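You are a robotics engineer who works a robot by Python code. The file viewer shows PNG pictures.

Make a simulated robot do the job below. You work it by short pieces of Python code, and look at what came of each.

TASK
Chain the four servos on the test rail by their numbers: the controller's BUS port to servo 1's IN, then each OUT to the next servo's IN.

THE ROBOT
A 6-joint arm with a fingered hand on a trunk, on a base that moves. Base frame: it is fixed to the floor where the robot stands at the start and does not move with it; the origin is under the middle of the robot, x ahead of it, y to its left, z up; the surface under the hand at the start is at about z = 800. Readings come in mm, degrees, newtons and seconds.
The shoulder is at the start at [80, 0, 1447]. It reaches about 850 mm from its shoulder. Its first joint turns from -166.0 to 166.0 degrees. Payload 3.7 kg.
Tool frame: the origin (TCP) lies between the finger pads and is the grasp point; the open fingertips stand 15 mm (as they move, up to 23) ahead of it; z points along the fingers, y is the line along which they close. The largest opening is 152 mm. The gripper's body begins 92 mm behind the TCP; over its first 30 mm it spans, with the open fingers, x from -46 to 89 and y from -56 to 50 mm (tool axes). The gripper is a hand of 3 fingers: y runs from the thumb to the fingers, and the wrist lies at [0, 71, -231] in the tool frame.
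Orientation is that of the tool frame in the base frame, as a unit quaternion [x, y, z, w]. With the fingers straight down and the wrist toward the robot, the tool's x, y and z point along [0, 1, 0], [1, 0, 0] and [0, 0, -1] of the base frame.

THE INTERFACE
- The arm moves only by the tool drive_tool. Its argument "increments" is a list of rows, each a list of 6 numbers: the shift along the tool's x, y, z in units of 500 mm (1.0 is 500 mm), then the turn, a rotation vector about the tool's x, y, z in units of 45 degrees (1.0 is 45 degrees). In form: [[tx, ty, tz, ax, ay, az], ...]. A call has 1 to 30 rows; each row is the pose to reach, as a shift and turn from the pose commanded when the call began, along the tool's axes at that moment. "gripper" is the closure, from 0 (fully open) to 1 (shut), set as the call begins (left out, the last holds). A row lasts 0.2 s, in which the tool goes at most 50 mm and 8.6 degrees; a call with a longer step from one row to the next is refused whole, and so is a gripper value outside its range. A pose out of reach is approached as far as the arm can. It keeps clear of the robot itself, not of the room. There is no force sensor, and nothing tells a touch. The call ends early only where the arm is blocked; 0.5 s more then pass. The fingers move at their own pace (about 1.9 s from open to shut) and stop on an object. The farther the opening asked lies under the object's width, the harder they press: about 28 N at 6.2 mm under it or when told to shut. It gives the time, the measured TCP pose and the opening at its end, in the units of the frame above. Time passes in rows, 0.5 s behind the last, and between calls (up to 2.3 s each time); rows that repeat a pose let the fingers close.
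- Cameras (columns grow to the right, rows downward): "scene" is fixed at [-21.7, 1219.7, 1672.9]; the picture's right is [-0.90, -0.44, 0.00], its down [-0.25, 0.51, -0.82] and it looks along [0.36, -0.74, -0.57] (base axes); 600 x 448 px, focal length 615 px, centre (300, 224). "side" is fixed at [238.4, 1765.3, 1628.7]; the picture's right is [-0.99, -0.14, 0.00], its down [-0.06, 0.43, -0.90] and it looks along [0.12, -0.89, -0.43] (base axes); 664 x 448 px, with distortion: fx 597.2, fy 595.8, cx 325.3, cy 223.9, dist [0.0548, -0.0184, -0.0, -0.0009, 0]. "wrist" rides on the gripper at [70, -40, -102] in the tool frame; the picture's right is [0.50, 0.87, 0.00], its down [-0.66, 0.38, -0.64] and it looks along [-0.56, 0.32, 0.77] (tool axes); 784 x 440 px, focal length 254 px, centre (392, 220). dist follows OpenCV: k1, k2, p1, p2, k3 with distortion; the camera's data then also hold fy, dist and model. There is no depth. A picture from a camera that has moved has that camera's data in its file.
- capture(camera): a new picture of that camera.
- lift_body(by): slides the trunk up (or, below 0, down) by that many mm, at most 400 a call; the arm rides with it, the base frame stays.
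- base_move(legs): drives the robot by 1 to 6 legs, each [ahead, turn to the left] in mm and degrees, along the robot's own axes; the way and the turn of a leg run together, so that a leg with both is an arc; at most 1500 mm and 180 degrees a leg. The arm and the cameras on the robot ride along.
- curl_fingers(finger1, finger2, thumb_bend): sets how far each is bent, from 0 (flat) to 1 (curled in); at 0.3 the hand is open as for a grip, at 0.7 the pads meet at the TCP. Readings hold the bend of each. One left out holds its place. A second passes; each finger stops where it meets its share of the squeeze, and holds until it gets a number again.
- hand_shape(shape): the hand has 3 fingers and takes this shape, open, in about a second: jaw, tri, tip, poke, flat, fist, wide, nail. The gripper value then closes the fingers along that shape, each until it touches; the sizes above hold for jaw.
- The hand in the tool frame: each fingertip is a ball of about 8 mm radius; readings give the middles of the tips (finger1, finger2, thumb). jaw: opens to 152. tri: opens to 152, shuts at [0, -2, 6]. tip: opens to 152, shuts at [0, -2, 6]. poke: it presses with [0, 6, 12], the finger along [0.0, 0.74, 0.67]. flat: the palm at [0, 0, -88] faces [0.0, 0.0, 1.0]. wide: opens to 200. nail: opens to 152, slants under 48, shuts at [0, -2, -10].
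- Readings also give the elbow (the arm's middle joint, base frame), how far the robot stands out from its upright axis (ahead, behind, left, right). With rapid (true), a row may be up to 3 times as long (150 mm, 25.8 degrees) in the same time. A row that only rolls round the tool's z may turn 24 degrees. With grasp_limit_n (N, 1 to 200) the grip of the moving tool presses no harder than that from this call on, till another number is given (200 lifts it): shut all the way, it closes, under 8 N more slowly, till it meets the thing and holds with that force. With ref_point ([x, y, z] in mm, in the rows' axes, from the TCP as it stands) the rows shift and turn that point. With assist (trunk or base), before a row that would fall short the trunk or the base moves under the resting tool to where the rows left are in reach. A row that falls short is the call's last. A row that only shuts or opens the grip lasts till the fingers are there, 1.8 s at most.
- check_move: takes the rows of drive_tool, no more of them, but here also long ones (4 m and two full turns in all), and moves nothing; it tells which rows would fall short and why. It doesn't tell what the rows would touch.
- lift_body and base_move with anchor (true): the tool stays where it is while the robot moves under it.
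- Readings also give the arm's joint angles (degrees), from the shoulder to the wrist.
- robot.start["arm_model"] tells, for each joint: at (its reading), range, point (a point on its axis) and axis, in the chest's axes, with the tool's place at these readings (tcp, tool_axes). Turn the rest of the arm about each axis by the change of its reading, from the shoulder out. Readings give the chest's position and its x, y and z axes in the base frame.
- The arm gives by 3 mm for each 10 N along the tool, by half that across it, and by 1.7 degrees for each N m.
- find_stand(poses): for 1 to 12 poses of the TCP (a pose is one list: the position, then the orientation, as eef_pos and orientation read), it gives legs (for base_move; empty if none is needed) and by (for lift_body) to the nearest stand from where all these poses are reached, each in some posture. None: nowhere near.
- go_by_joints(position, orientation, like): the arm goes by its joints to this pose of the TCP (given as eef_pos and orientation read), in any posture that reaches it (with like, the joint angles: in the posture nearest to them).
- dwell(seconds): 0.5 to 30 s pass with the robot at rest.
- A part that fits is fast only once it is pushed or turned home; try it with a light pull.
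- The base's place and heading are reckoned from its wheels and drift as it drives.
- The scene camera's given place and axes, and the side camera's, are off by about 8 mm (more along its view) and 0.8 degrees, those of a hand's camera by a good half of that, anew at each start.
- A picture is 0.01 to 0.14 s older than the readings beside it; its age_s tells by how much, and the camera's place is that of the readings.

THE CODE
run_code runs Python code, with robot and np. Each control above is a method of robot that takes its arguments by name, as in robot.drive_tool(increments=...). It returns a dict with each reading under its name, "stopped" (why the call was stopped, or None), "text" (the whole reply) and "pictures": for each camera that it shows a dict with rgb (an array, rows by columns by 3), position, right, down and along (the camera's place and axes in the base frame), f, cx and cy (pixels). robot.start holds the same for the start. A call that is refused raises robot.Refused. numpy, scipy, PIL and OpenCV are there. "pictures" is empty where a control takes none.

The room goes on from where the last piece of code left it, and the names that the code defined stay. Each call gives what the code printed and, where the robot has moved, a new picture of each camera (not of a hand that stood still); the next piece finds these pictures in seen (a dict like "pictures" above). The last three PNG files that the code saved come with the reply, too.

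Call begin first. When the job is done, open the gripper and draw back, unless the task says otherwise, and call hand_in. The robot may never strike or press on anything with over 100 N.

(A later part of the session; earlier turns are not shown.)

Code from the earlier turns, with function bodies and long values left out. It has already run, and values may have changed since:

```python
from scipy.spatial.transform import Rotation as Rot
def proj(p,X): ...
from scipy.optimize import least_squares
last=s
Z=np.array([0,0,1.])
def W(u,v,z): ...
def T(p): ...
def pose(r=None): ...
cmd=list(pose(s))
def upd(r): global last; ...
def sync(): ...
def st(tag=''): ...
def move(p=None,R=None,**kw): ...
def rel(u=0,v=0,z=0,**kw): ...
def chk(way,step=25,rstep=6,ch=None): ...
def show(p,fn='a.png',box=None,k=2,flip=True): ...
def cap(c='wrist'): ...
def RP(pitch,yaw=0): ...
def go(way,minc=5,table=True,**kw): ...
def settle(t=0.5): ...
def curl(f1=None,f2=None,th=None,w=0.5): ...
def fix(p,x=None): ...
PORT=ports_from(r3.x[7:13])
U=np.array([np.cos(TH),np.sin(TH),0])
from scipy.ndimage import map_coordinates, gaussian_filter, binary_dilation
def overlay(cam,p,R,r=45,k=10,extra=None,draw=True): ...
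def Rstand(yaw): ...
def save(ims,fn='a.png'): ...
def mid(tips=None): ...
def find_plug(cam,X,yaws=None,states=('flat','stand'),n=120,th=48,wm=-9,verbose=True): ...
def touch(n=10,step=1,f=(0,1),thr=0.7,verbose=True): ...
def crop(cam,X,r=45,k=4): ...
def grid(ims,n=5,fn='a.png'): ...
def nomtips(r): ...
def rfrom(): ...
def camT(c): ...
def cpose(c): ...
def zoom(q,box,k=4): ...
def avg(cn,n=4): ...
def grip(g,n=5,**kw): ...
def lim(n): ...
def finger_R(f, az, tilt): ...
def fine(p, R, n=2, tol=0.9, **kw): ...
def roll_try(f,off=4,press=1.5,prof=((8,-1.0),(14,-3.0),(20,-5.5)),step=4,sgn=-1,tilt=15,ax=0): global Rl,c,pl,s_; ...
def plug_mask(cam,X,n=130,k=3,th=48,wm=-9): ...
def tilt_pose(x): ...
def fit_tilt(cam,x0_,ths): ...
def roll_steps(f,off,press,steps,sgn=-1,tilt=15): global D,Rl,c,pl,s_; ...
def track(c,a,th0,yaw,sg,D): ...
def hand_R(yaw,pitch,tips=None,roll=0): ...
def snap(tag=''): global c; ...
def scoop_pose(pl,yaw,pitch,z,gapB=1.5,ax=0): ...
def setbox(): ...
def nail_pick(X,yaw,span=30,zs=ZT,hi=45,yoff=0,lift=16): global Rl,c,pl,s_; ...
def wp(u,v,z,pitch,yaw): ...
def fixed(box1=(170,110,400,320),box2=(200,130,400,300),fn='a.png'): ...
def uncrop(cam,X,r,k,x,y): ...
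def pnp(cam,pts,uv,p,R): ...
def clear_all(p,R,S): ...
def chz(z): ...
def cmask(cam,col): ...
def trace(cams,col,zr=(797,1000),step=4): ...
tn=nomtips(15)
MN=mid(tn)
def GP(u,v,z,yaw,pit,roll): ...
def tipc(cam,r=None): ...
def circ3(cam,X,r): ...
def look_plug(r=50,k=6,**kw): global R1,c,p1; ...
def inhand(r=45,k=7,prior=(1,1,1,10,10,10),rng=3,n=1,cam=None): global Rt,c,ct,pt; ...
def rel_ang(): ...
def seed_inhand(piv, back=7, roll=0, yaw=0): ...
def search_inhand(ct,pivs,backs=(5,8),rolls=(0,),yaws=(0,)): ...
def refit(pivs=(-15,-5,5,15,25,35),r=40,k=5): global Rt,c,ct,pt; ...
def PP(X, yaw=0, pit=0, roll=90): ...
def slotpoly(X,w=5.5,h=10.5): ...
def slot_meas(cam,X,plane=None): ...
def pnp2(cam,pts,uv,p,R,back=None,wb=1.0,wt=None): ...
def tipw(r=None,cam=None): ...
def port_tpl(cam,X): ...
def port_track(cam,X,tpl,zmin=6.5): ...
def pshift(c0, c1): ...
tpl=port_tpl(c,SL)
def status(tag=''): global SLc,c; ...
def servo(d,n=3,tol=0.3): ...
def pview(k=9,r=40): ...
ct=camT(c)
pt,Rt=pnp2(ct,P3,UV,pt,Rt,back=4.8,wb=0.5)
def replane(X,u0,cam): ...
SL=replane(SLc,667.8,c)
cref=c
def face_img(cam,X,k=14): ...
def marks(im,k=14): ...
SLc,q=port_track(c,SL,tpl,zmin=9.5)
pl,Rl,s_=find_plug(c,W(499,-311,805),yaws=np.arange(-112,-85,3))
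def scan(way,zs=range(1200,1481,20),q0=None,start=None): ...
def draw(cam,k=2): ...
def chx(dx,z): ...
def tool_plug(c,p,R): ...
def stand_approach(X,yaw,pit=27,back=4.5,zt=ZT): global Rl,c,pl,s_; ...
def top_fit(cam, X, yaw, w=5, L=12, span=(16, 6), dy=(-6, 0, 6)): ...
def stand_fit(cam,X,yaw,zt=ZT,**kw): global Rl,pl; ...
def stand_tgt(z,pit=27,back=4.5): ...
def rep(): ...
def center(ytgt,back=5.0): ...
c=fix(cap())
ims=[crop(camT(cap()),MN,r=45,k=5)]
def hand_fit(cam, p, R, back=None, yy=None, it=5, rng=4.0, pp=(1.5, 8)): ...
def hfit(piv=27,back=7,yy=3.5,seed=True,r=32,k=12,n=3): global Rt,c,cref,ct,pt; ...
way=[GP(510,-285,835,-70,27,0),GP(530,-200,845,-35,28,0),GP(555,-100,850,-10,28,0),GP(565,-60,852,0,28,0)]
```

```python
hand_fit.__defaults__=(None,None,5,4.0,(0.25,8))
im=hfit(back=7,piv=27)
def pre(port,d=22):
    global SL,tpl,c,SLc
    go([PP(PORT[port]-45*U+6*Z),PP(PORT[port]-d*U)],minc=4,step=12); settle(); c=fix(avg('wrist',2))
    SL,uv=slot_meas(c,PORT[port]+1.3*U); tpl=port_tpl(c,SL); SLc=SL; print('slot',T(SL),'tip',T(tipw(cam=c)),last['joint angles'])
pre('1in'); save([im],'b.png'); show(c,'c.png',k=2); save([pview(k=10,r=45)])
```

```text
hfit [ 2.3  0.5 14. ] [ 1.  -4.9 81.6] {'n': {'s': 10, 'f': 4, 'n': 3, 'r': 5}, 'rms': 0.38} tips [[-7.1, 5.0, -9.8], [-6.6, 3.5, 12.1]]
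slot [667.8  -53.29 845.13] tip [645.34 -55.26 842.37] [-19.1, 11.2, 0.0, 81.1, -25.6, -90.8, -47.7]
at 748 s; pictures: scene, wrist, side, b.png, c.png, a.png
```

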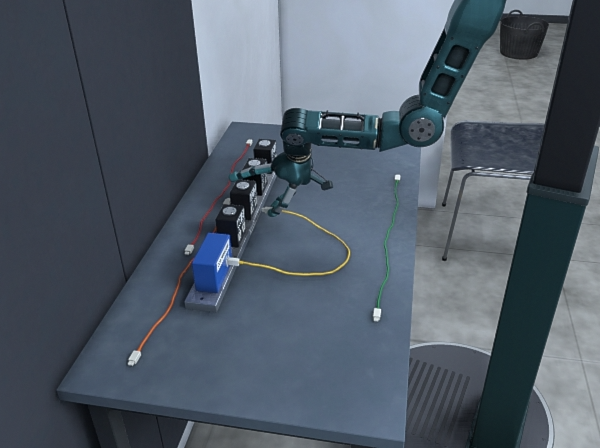

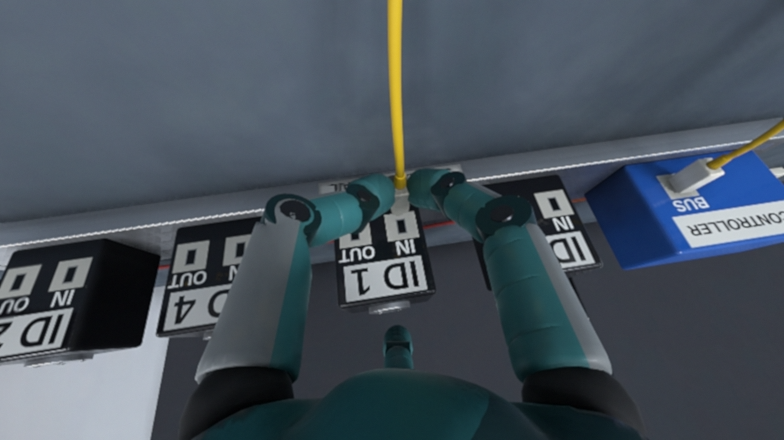

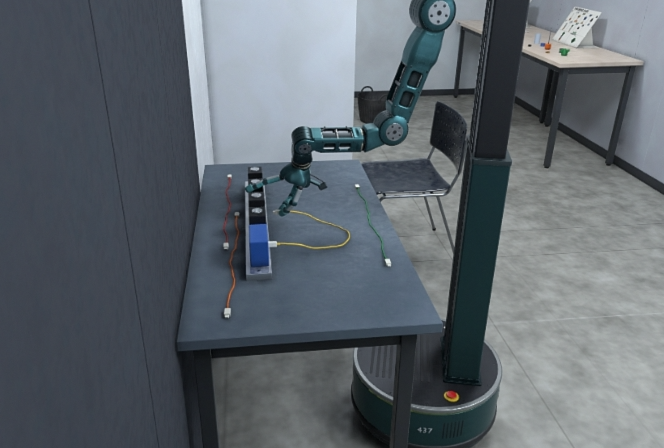

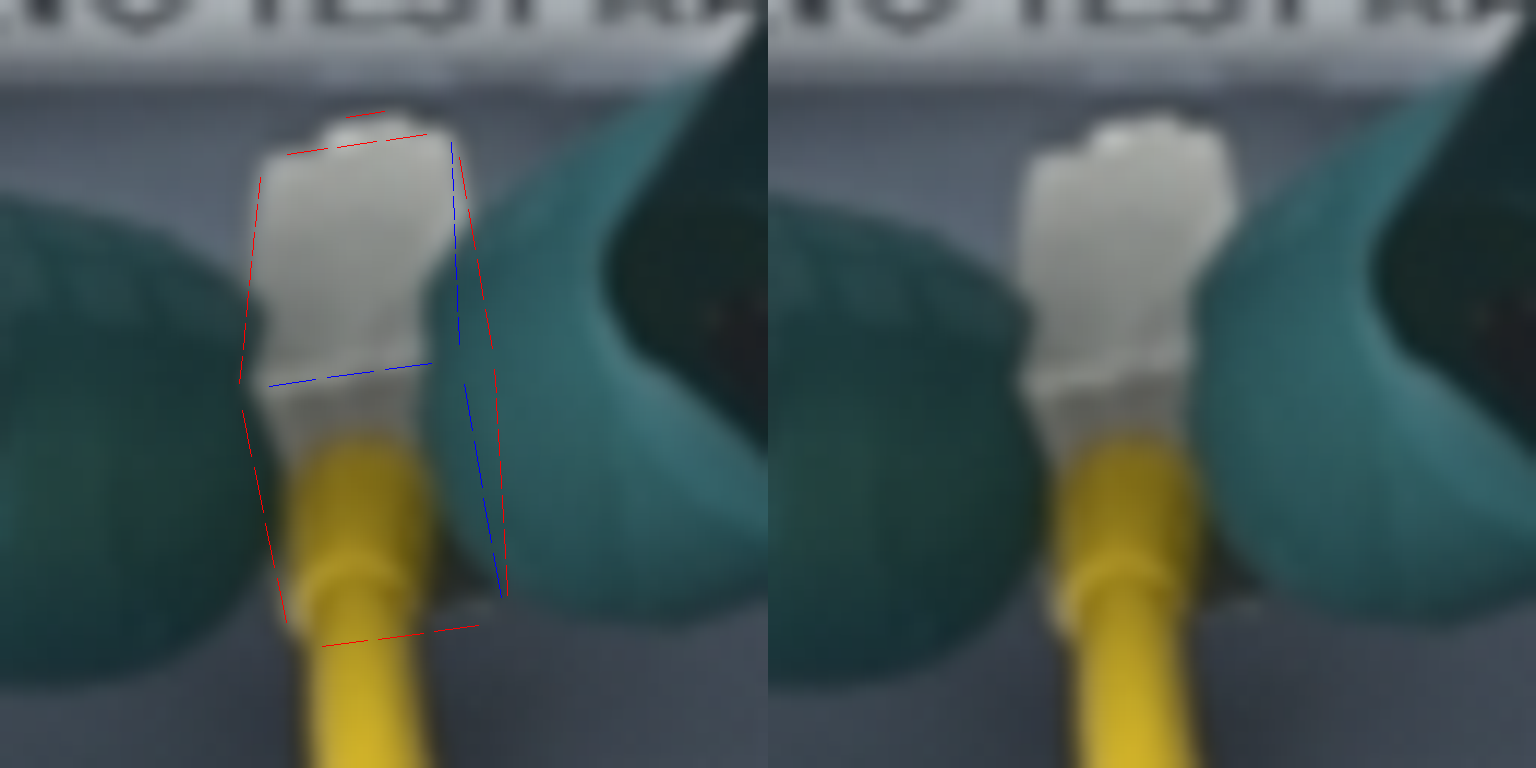

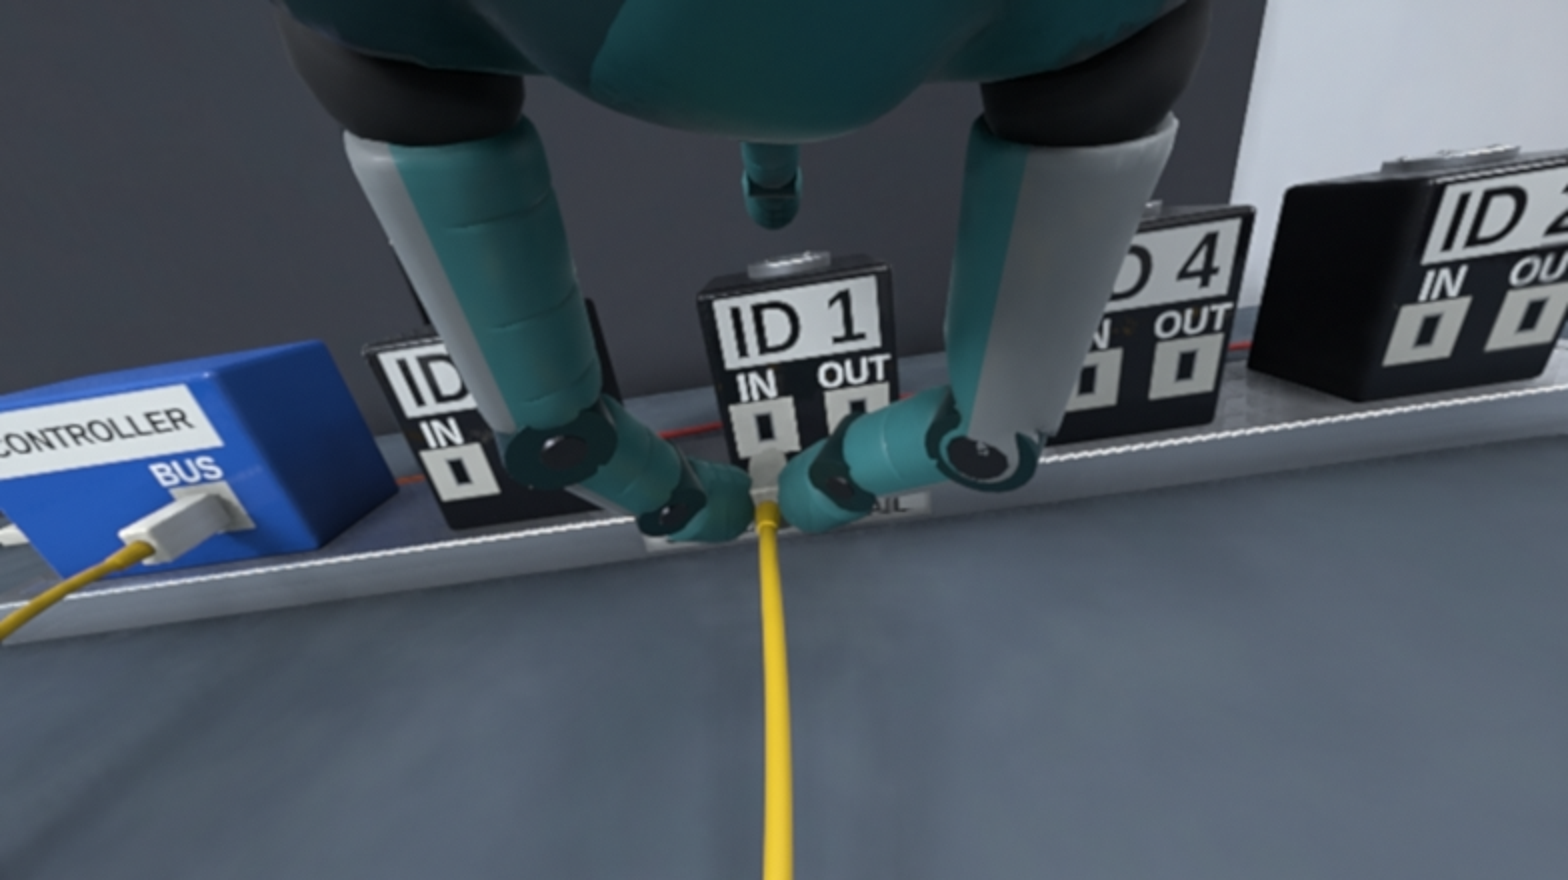

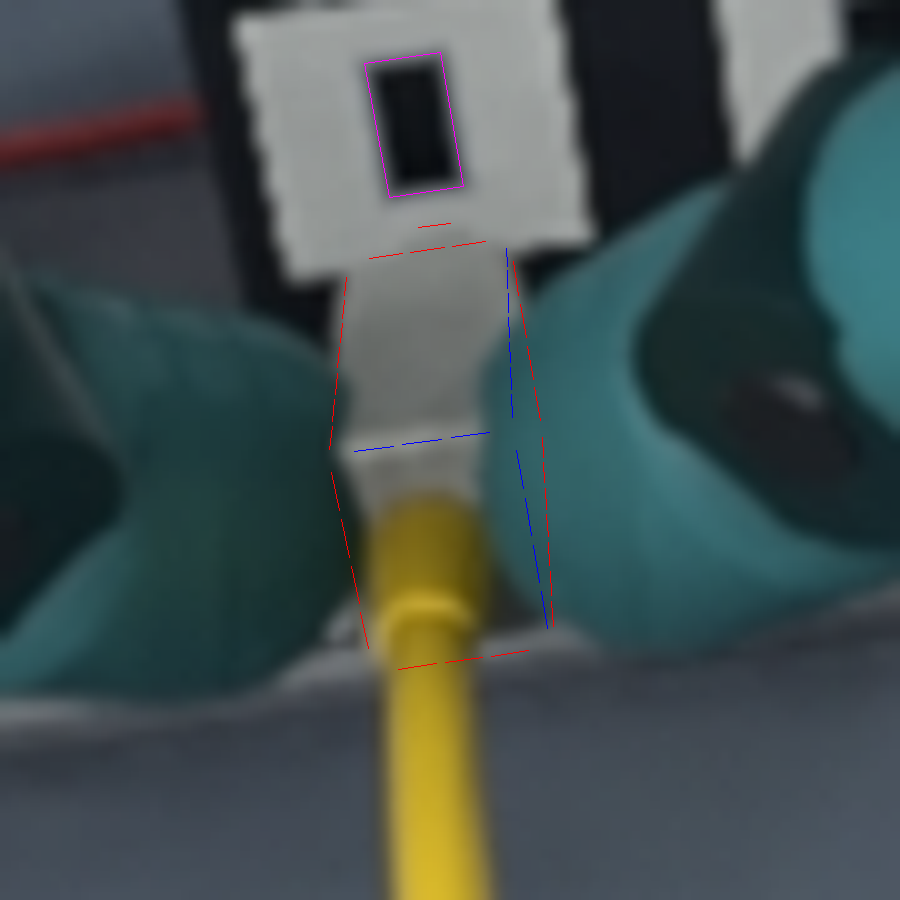

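```python
def servo(d,n=3,tol=0.35,b=(0,0.4)):
    for i in range(n):
        e=status(f'servo {d}')-[0,*b]
        if np.hypot(e[1],e[2])<tol and abs(e[0]+d)<1.2: break
        rel(-d-e[0],-e[1]*0.9,-e[2]*0.9,hold=2,step=8)
def creep(n=9,b=(0,0.4),thr=0.35,dmax=4,step=1.2):
    global cref
    e=status(); cref=c; ims=[]
    for i in range(n):
        corr=-(e[1:]-b)*(0.6 if e[0]<1 else 0.3)
        rel(step,*corr,hold=2); e=status(f'step {i}'); ims.append(crop(camT(c),pt+Rt[:,0]*10,r=25,k=9))
        if np.linalg.norm(pshift(cref,c))>thr or e[0]>dmax: break
    return ims
servo(10,1); servo(5,3); ims=creep(); save(ims[-4:])
```

```text
servo 10 tip-slot [-22.46  -1.97  -2.75] q 0.06 slot [667.8 -53.3 845.1] lag [ 0.8 -2.4 -2.6] pshift [ 0.22 -0.19]
servo 5 tip-slot [-9.02  0.42  0.61] q 0.13 slot [667.8 -52.1 846.4] lag [ 1.9 -0.7 -0.7] pshift [ 0.25 -0.03]
servo 5 tip-slot [-5.15 -1.18  0.64] q 0.13 slot [667.8 -53.1 845.8] lag [ 1.7 -2.9 -1.3] pshift [ 0.25 -0.15]
servo 5 tip-slot [-4.55  0.22  0.29] q 0.12 slot [667.8 -52.3 847.2] lag [ 2.1 -1.7  0.1] pshift [0.27 0.04]
 tip-slot [-4.55  0.22  0.29] q 0.12 slot [667.8 -52.3 847.2] lag [ 2.1 -1.7  0.1] pshift [0.27 0.04]
step 0 tip-slot [-2.5   0.54 -0.19] q 0.16 slot [667.8 -52.4 846.3] lag [ 3.  -1.4 -1.4] pshift [ 0.02 -0.02]
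step 1 tip-slot [-2.6   0.52 -0.15] q 0.16 slot [667.8 -52.4 846.3] lag [ 1.7 -1.1 -1.7] pshift [-0.   -0.01]
step 2 tip-slot [-3.61  0.58  2.41] q 0.15 slot [667.8 -52.2 845.5] lag [-0.5 -0.5 -0.3] pshift [-0.07 -0.05]
step 3 tip-slot [-2.71 -0.22  1.31] q 0.16 slot [667.8 -53.7 845.7] lag [-0.8 -2.5  0.1] pshift [-0.07 -0.1 ]
step 4 tip-slot [-1.16  0.02 -0.21] q 0.15 slot [667.8 -52.2 844.8] lag [-0.5 -0.8 -1.8] pshift [-0.04 -0.12]
step 5 tip-slot [-0.37  0.21  0.29] q 0.17 slot [667.8 -52.6 845.5] lag [-0.9 -1.  -1. ] pshift [-0.04 -0.12]
step 6 tip-slot [ 0.77 -0.25  1.23] q 0.17 slot [667.8 -53.8 845.7] lag [-0.9 -2.6  0.1] pshift [0.21 0.02]
step 7 tip-slot [1.69 0.01 0.4 ] q 0.17 slot [667.8 -51.9 845.7] lag [-1.2 -0.6 -0.3] pshift [ 0.25 -0.19]
step 8 tip-slot [2.68 0.26 0.26] q 0.18 slot [667.8 -52.9 846. ] lag [-1.4 -1.3 -0.1] pshift [ 0.25 -0.35]
at 756 s; pictures: scene, wrist, side, a.png
```

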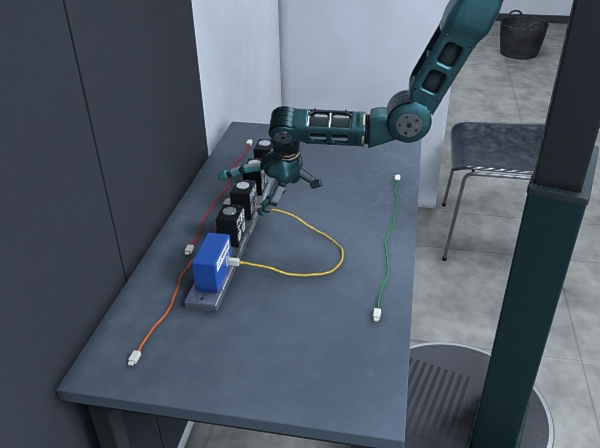

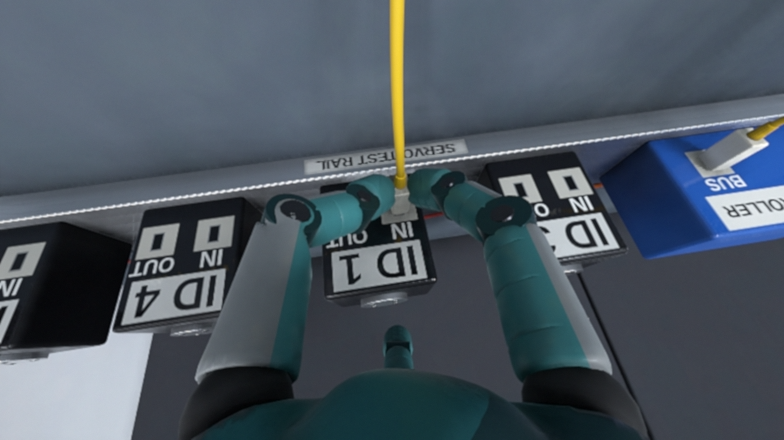

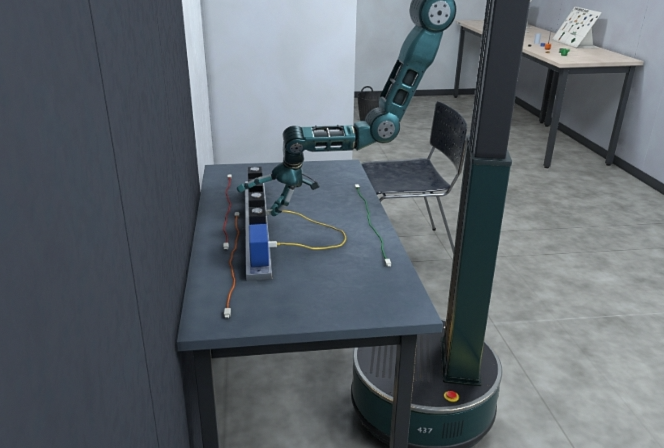

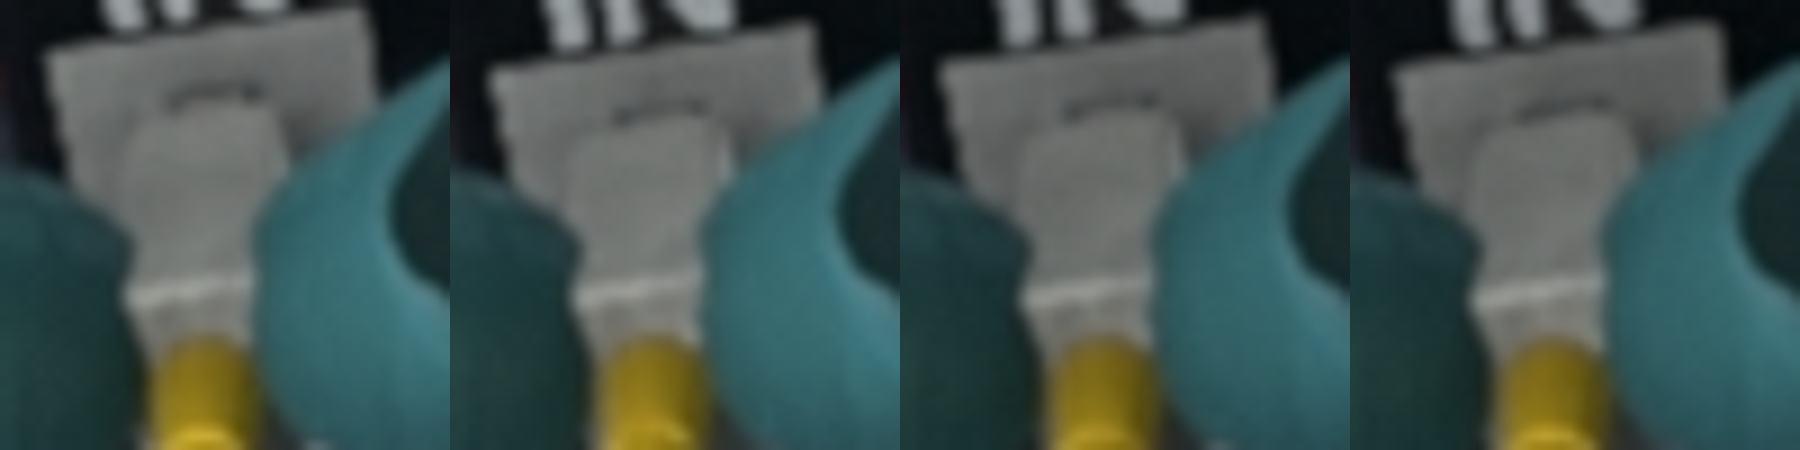

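```python
def push(n=7,step=1.5,lagmax=6,psmax=4):
    ims=[]
    for i in range(n):
        rel(step,0,0,hold=2); e=status(f'in {i}'); ims.append(crop(camT(c),pt+Rt[:,0]*8,r=28,k=5))
        if np.linalg.norm(pshift(cref,c))>psmax or -T(cpose(c)[0]-cmd[0])[0]>lagmax: break
    return ims
ims=push(); save(ims)
c=fix(avg('wrist',4)); SLc,_=port_track(c,SL,tpl,zmin=9.5); save([marks(face_img(c,SLc)),np.ascontiguousarray(zoom(avg('scene',4),(238,190,270,218),14))],'b.png')
```

```text
in 0 tip-slot [ 2.67 -0.06 -0.74] q 0.18 slot [667.8 -53.3 845. ] lag [-2.9 -2.  -2. ] pshift [ 0.42 -0.91]
in 1 tip-slot [ 2.78 -0.17 -1.1 ] q 0.19 slot [667.8 -52.1 845.3] lag [-4.3 -1.  -2. ] pshift [ 0.62 -1.15]
in 2 tip-slot [ 4.38 -0.17 -0.36] q 0.21 slot [667.8 -53.7 845.7] lag [-4.2 -2.5 -0.9] pshift [ 0.97 -0.99]
in 3 tip-slot [ 7.83 -0.95 -0.48] q 0.25 slot [667.8 -52.6 845.4] lag [-2.2 -2.3 -1.3] pshift [ 3.78 -3.21]
at 759 s; pictures: scene, wrist, side, a.png, b.png
```

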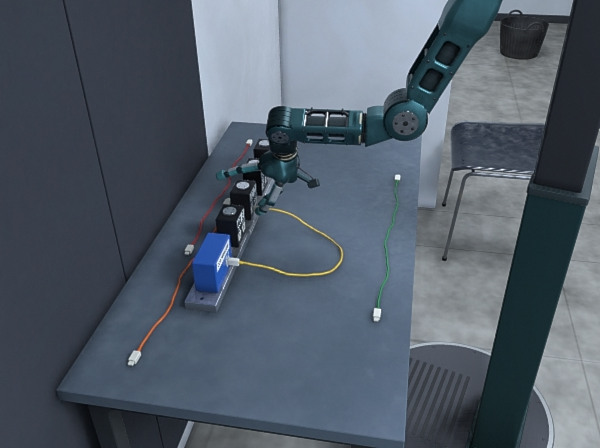

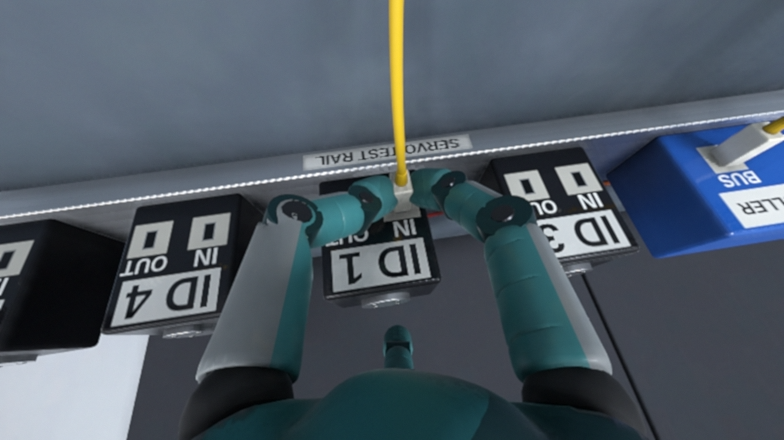

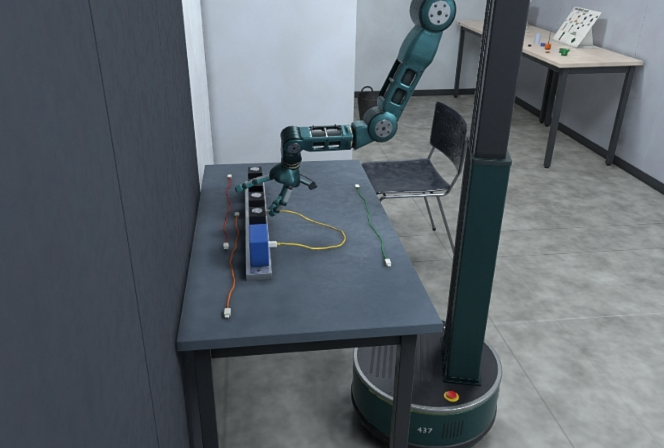

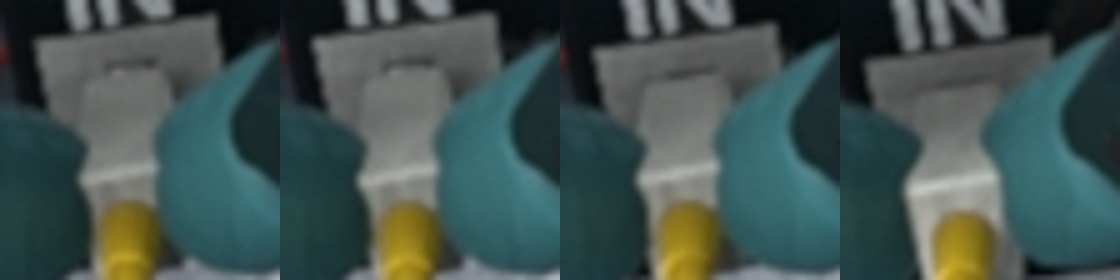

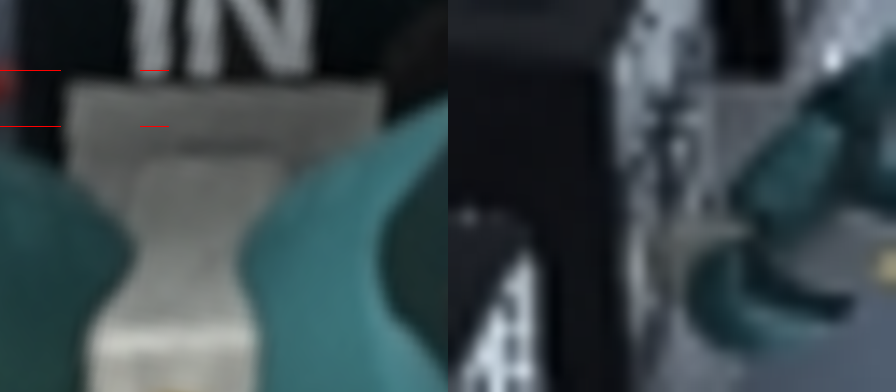

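```python
rel(-1.5,hold=1); lim(4); curl(0.66,None,0.66,w=0); lim(200); curl(0.645,None,0.645); ims=[crop(camT(cap()),MN,r=36,k=6)]
status()
# put the pinch point 16 mm behind the body's front, on the plug's axis
def to_pinch(X,n=2):
    for i in range(n):
        status('pinch'); ph,Rh=cpose(c); d=(SLc+X)-(ph+Rh@MN)
        if np.linalg.norm(d)<0.8: break
        move(cmd[0]+d,hold=2,step=6)
to_pinch(W(-(3.6+16.5),0,-1.5)); ims.append(crop(camT(cap()),MN,r=36,k=6)); save(ims); st()
```

```text
bend [0.64, 0.02, 0.66] tips [[15.5, 9.0, 8.0], [-98.3, 56.5, -11.7], [0.0, -16.4, 5.8]]
bend [0.64, 0.02, 0.64] tips [[16.7, 10.1, 5.7], [-98.3, 56.5, -11.7], [0.3, -20.0, 6.6]]
 tip-slot [ 9.83 -0.64 -0.46] q 0.24 slot [667.8 -53.6 845.5] lag [ 1.2 -3.  -1.3] pshift [ 1.73 -9.63]
pinch tip-slot [ 9.83 -0.64 -0.46] q 0.24 slot [667.8 -53.6 845.5] lag [ 1.2 -3.  -1.3] pshift [ 1.73 -9.66]
pinch tip-slot [ 7.01  2.44 -4.97] q 0.23 slot [667.8 -53.  844.6] lag [-0.4 -1.9 -1.4] pshift [-3.61  0.65]
 t 764.5 T [654.06 -52.99 852.7 ] err [ 1.96 -0.53 -0.41] rerr [-0.06  0.16  0.02] open 19.5 q [-19.4  17.4   0.   71.3 -25.6 -87.7 -45.9] chest [114.4, 0.8, 1436.8]
at 765 s; pictures: scene, wrist, side, a.png
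```

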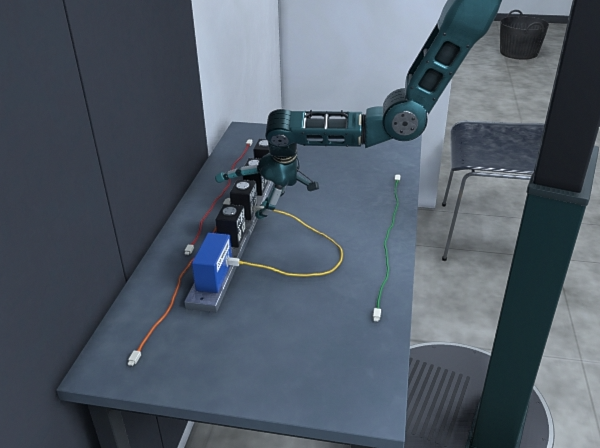

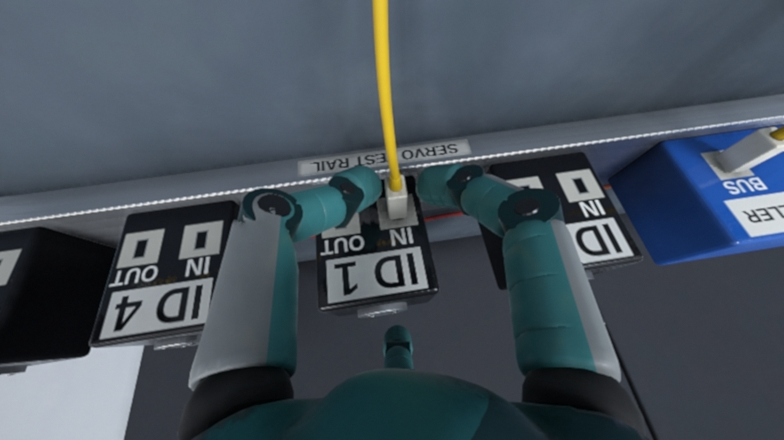

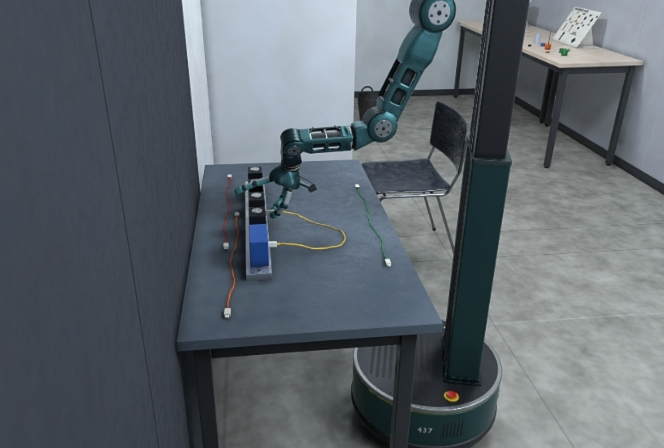

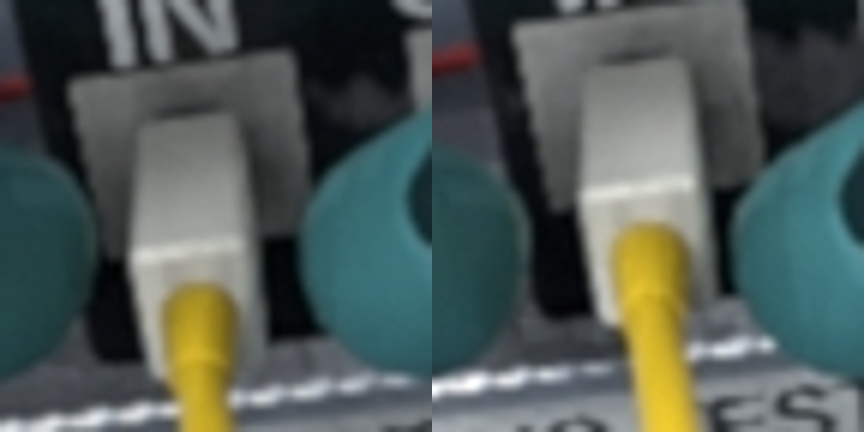

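```python
Rn=hand_R(0,27,tn,0); move(cmd[0]+cmd[1]@MN-Rn@MN,Rn,hold=1); to_pinch(W(-20,0,-1.5))
curl(0.664,None,0.664); ims=[crop(camT(cap()),MN,r=28,k=5)]
lim(8); curl(0.70,None,0.683); lim(20); curl(0.78,None,0.685); print(last['opening'])
c=fix(cap()); SLc,_=port_track(c,SL,tpl); pt,Rt=tool_plug(c,SLc-15.6*U-1*Z,Rstand(0)); cref=c; ims.append(crop(camT(c),MN,r=28,k=5))
ims+=push(n=8,lagmax=6.5); save(ims)
c=fix(avg('wrist',4)); SLc,_=port_track(c,SL,tpl,zmin=9.5); save([marks(face_img(c,SLc)),np.ascontiguousarray(zoom(avg('scene',4),(238,190,270,218),14))],'b.png')
```

```text
pinch tip-slot [10.54  2.36 -5.73] q 0.19 slot [667.8 -53.8 845.2] lag [ 1.5 -2.1 -0.6] pshift [-3.74  0.59]
pinch tip-slot [ 9.1   1.67 -6.02] q 0.17 slot [667.8 -53.3 846. ] lag [ 1.8 -1.8  0.1] pshift [-2.11  3.5 ]
bend [0.66, 0.02, 0.66] tips [[13.7, 7.8, 6.4], [-98.3, 56.5, -11.7], [-0.2, -15.0, 5.9]]
bend [0.66, 0.02, 0.67] tips [[11.8, 6.8, 7.7], [-98.3, 56.5, -11.7], [-0.4, -13.0, 5.9]]
bend [0.67, 0.02, 0.69] tips [[9.6, 6.3, 7.9], [-98.3, 56.5, -11.7], [0.3, -12.8, 6.7]]
6.5
in 0 tip-slot [ 4.66  0.08 -1.37] q 0.19 slot [667.8 -53.1 845.8] lag [-1.3 -2.   0.6] pshift [-0.09 -0.65]
in 1 tip-slot [ 5.46 -0.31 -2.04] q 0.18 slot [667.8 -53.2 845.6] lag [-2.  -2.5 -0.3] pshift [-0.05 -1.11]
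in 2 tip-slot [ 6.04 -0.58 -2.3 ] q 0.19 slot [667.8 -53.7 845.6] lag [-2.9 -3.3 -0.5] pshift [-0.04 -1.62]
in 3 tip-slot [ 5.36 -0.41 -2.34] q 0.19 slot [667.8 -52.7 845.7] lag [-5.  -2.1 -0.4] pshift [ 0.04 -2.29]
in 4 tip-slot [14.05  0.28 -1.73] q 0.25 slot [667.8 -53.8 845.9] lag [ 2.1 -2.5  0.2] pshift [-4.5  -3.54]
at 775 s; pictures: scene, wrist, side, a.png, b.png
```

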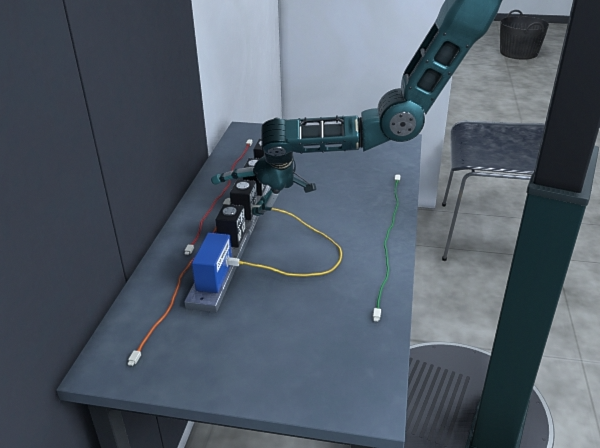

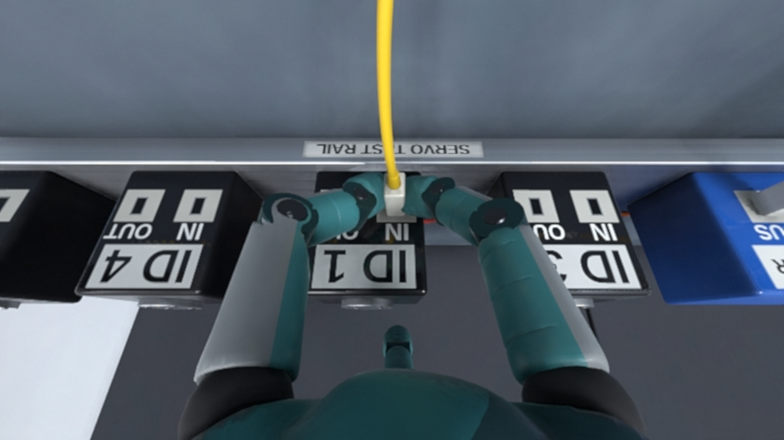

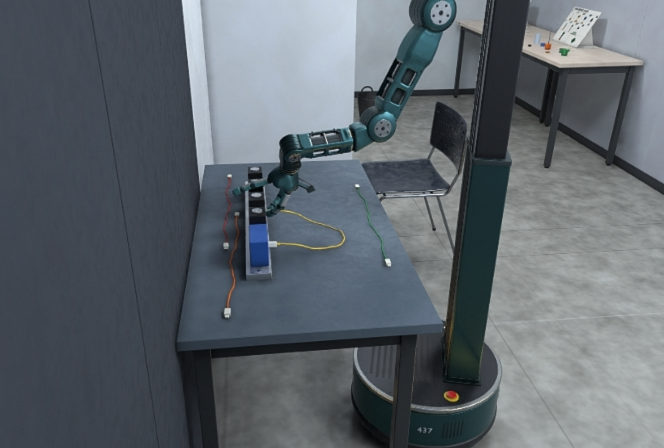

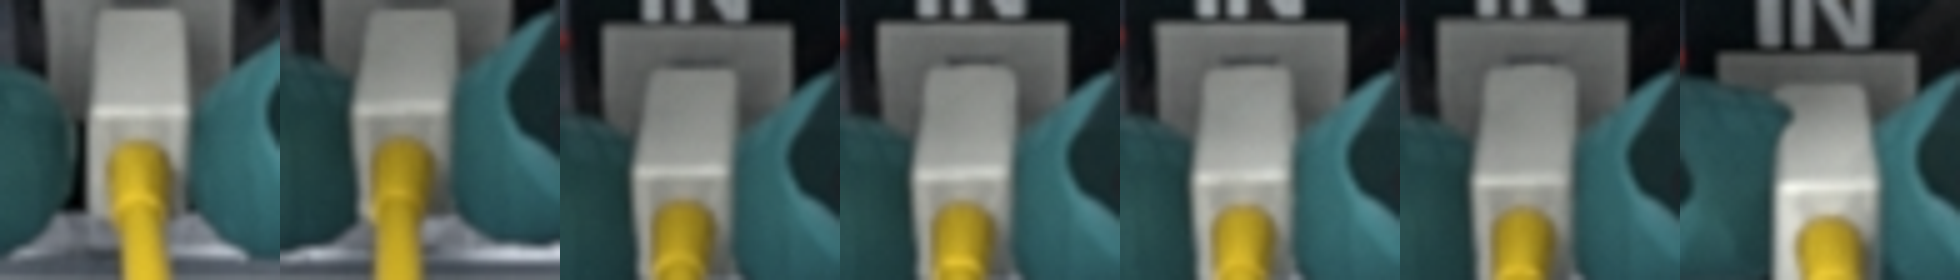

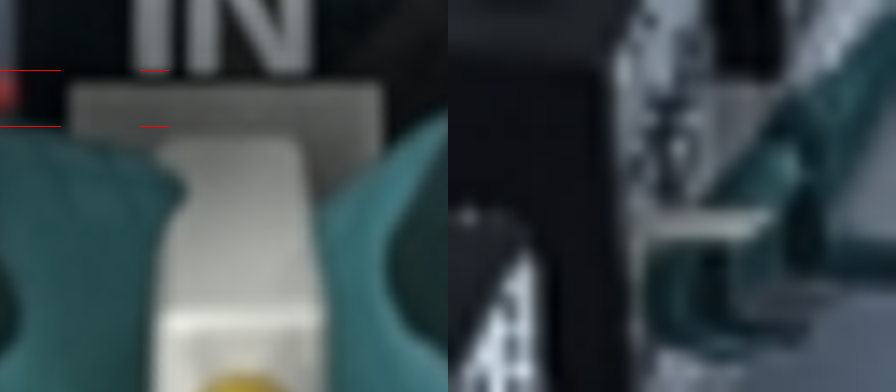

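```python
def gapimg():
    global c,SLc
    c=fix(avg('wrist',3)); SLc,q=port_track(c,SL,tpl,zmin=9.5); return marks(face_img(c,SLc))
def to_pinch(X,n=2):
    global c,SLc
    for i in range(n):
        c=fix(cap()); SLc,q=port_track(c,SL,tpl,zmin=9.5); ph,Rh=cpose(c); d=(SLc+X)-(ph+Rh@MN); print('to_pinch',T(d).round(1),round(q,2))
        if np.linalg.norm(d)<0.9: break
        move(cmd[0]+d,hold=2,step=6)
def lag(): return T(pose()[0]-cmd[0]).round(1)
def unpinch(b=0.645):
    lim(4); curl(0.66,None,0.66,w=0); lim(200); curl(b,None,b,w=0)
def verify(b=0.645):
    to_pinch(W(-17.5,0,-0.5)); ims=[gapimg()]; l0=lag()
    curl(0.664,None,0.664,w=0); lim(7); curl(0.70,None,0.683,w=0); rel(-4,hold=3); print('pull lag',lag()-l0,last['opening']); ims.append(gapimg())
    lim(18); curl(0.76,None,0.684,w=0); rel(4+4,hold=3,step=3); print('push lag',lag()-l0); ims.append(gapimg())
    rel(-4,hold=1); unpinch(b); ims.append(gapimg()); return ims
rel(-1.5,hold=1); unpinch(); save(verify())
```

```text
bend [0.68, 0.02, 0.66] tips [[11.0, 7.0, 4.8], [-98.3, 56.5, -11.7], [0.8, -16.9, 6.7]]
bend [0.64, 0.02, 0.65] tips [[18.1, 10.0, 5.3], [-98.3, 56.5, -11.7], [-0.6, -18.7, 7.0]]
to_pinch [-2.3  1.8  0.8] 0.2
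to_pinch [-0.8 -0.1  0.3] 0.19
bend [0.66, 0.02, 0.65] tips [[14.1, 8.3, 6.2], [-98.3, 56.5, -11.7], [0.4, -16.8, 4.9]]
bend [0.66, 0.02, 0.68] tips [[12.9, 7.3, 7.4], [-98.3, 56.5, -11.7], [0.5, -12.7, 7.3]]
pull lag [ 1.1  0.6 -0.2] 8.2
bend [0.7, 0.02, 0.65] tips [[7.8, 3.6, 6.2], [-98.3, 56.5, -11.7], [0.2, -16.9, 6.5]]
push lag [ 1.   2.6 -1.6]
bend [0.68, 0.02, 0.66] tips [[10.7, 6.0, 4.9], [-98.3, 56.5, -11.7], [0.4, -16.7, 8.1]]
bend [0.64, 0.02, 0.64] tips [[17.1, 10.1, 5.6], [-98.3, 56.5, -11.7], [0.8, -20.2, 7.7]]
at 792 s; pictures: scene, wrist, side, a.png
```

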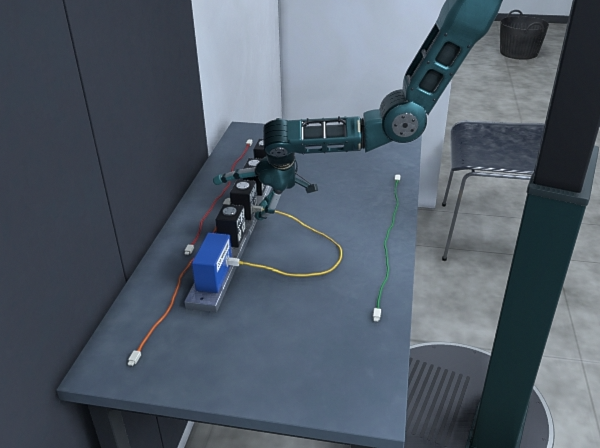

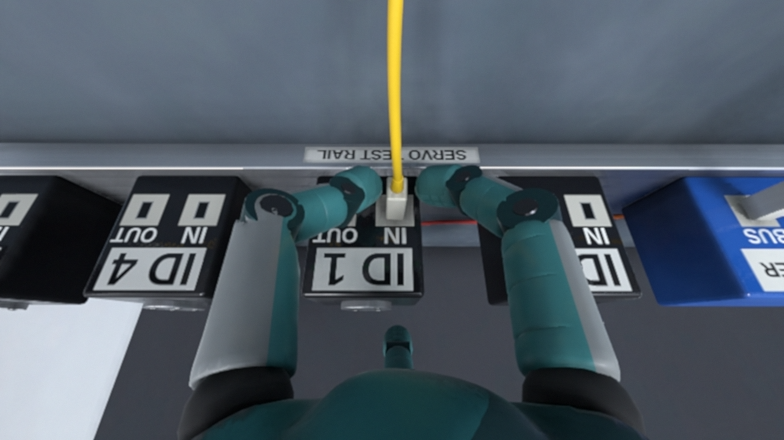

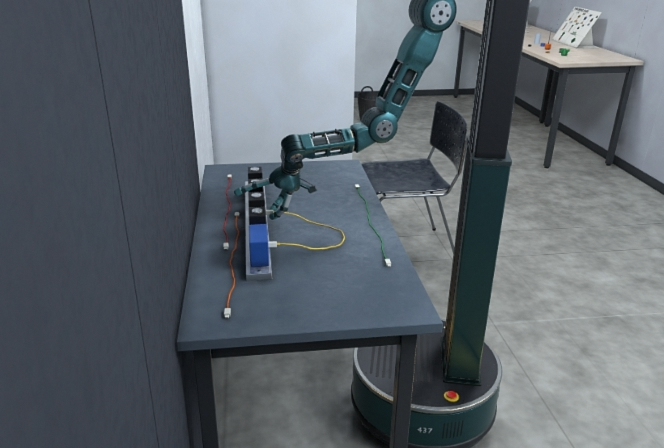

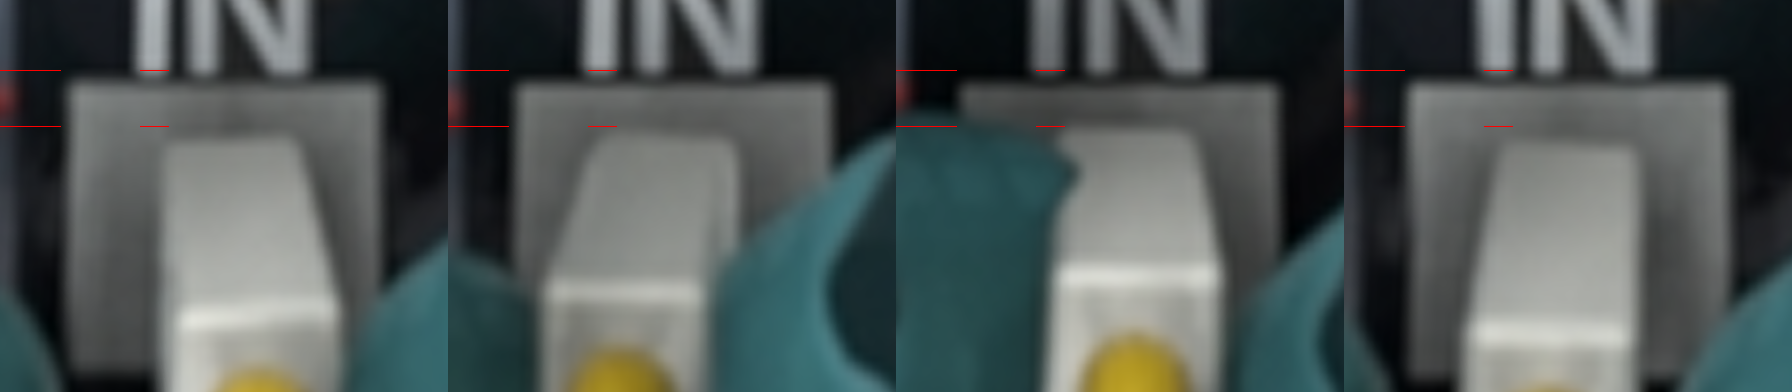

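```python
lim(200); curl(0.6,None,0.6,w=0)
way=[(cmd[0]+W(-12,0,25),cmd[1]),GP(560,0,900,20,27,0),(W(400,180,900),RP(5,70)),(W(322,240,860),RP(0,90))]
chk(way); go(way,minc=3); upd(robot.hand_shape(shape='nail')); grip(0.8,7,grasp_limit_n=200); sync(); st()
c=fix(cap()); show(c,'a.png',k=2)
pl,Rl,s_=find_plug(c,W(320,235,804),yaws=np.arange(60,121,4),n=140); save([overlay(c,pl,Rl,r=40,k=8)],'b.png')
```

```text
bend [0.6, 0.02, 0.6] tips [[24.7, 13.9, 6.2], [-98.3, 56.5, -11.7], [0.2, -28.3, 6.2]]
chk worst 0.0 margin 5.1 end [ -92.54    6.13    0.     88.96  -39.48 -104.82  -80.08]
 t 802.7 T [324.54 240.25 860.7 ] err [0. 0. 0.] rerr [0. 0. 0.] open 30.5 q [ -92.4    6.4    0.    88.7  -39.4 -104.9  -80.1] chest [112.6, 0.2, 1437.8]
flat [('flat', 0.91), ('stand', 0.71)] [338.51 230.25 803.8 ] [89.24  0.    0.  ] 43 0.19
at 803 s; pictures: scene, wrist, side, a.png, b.png
```

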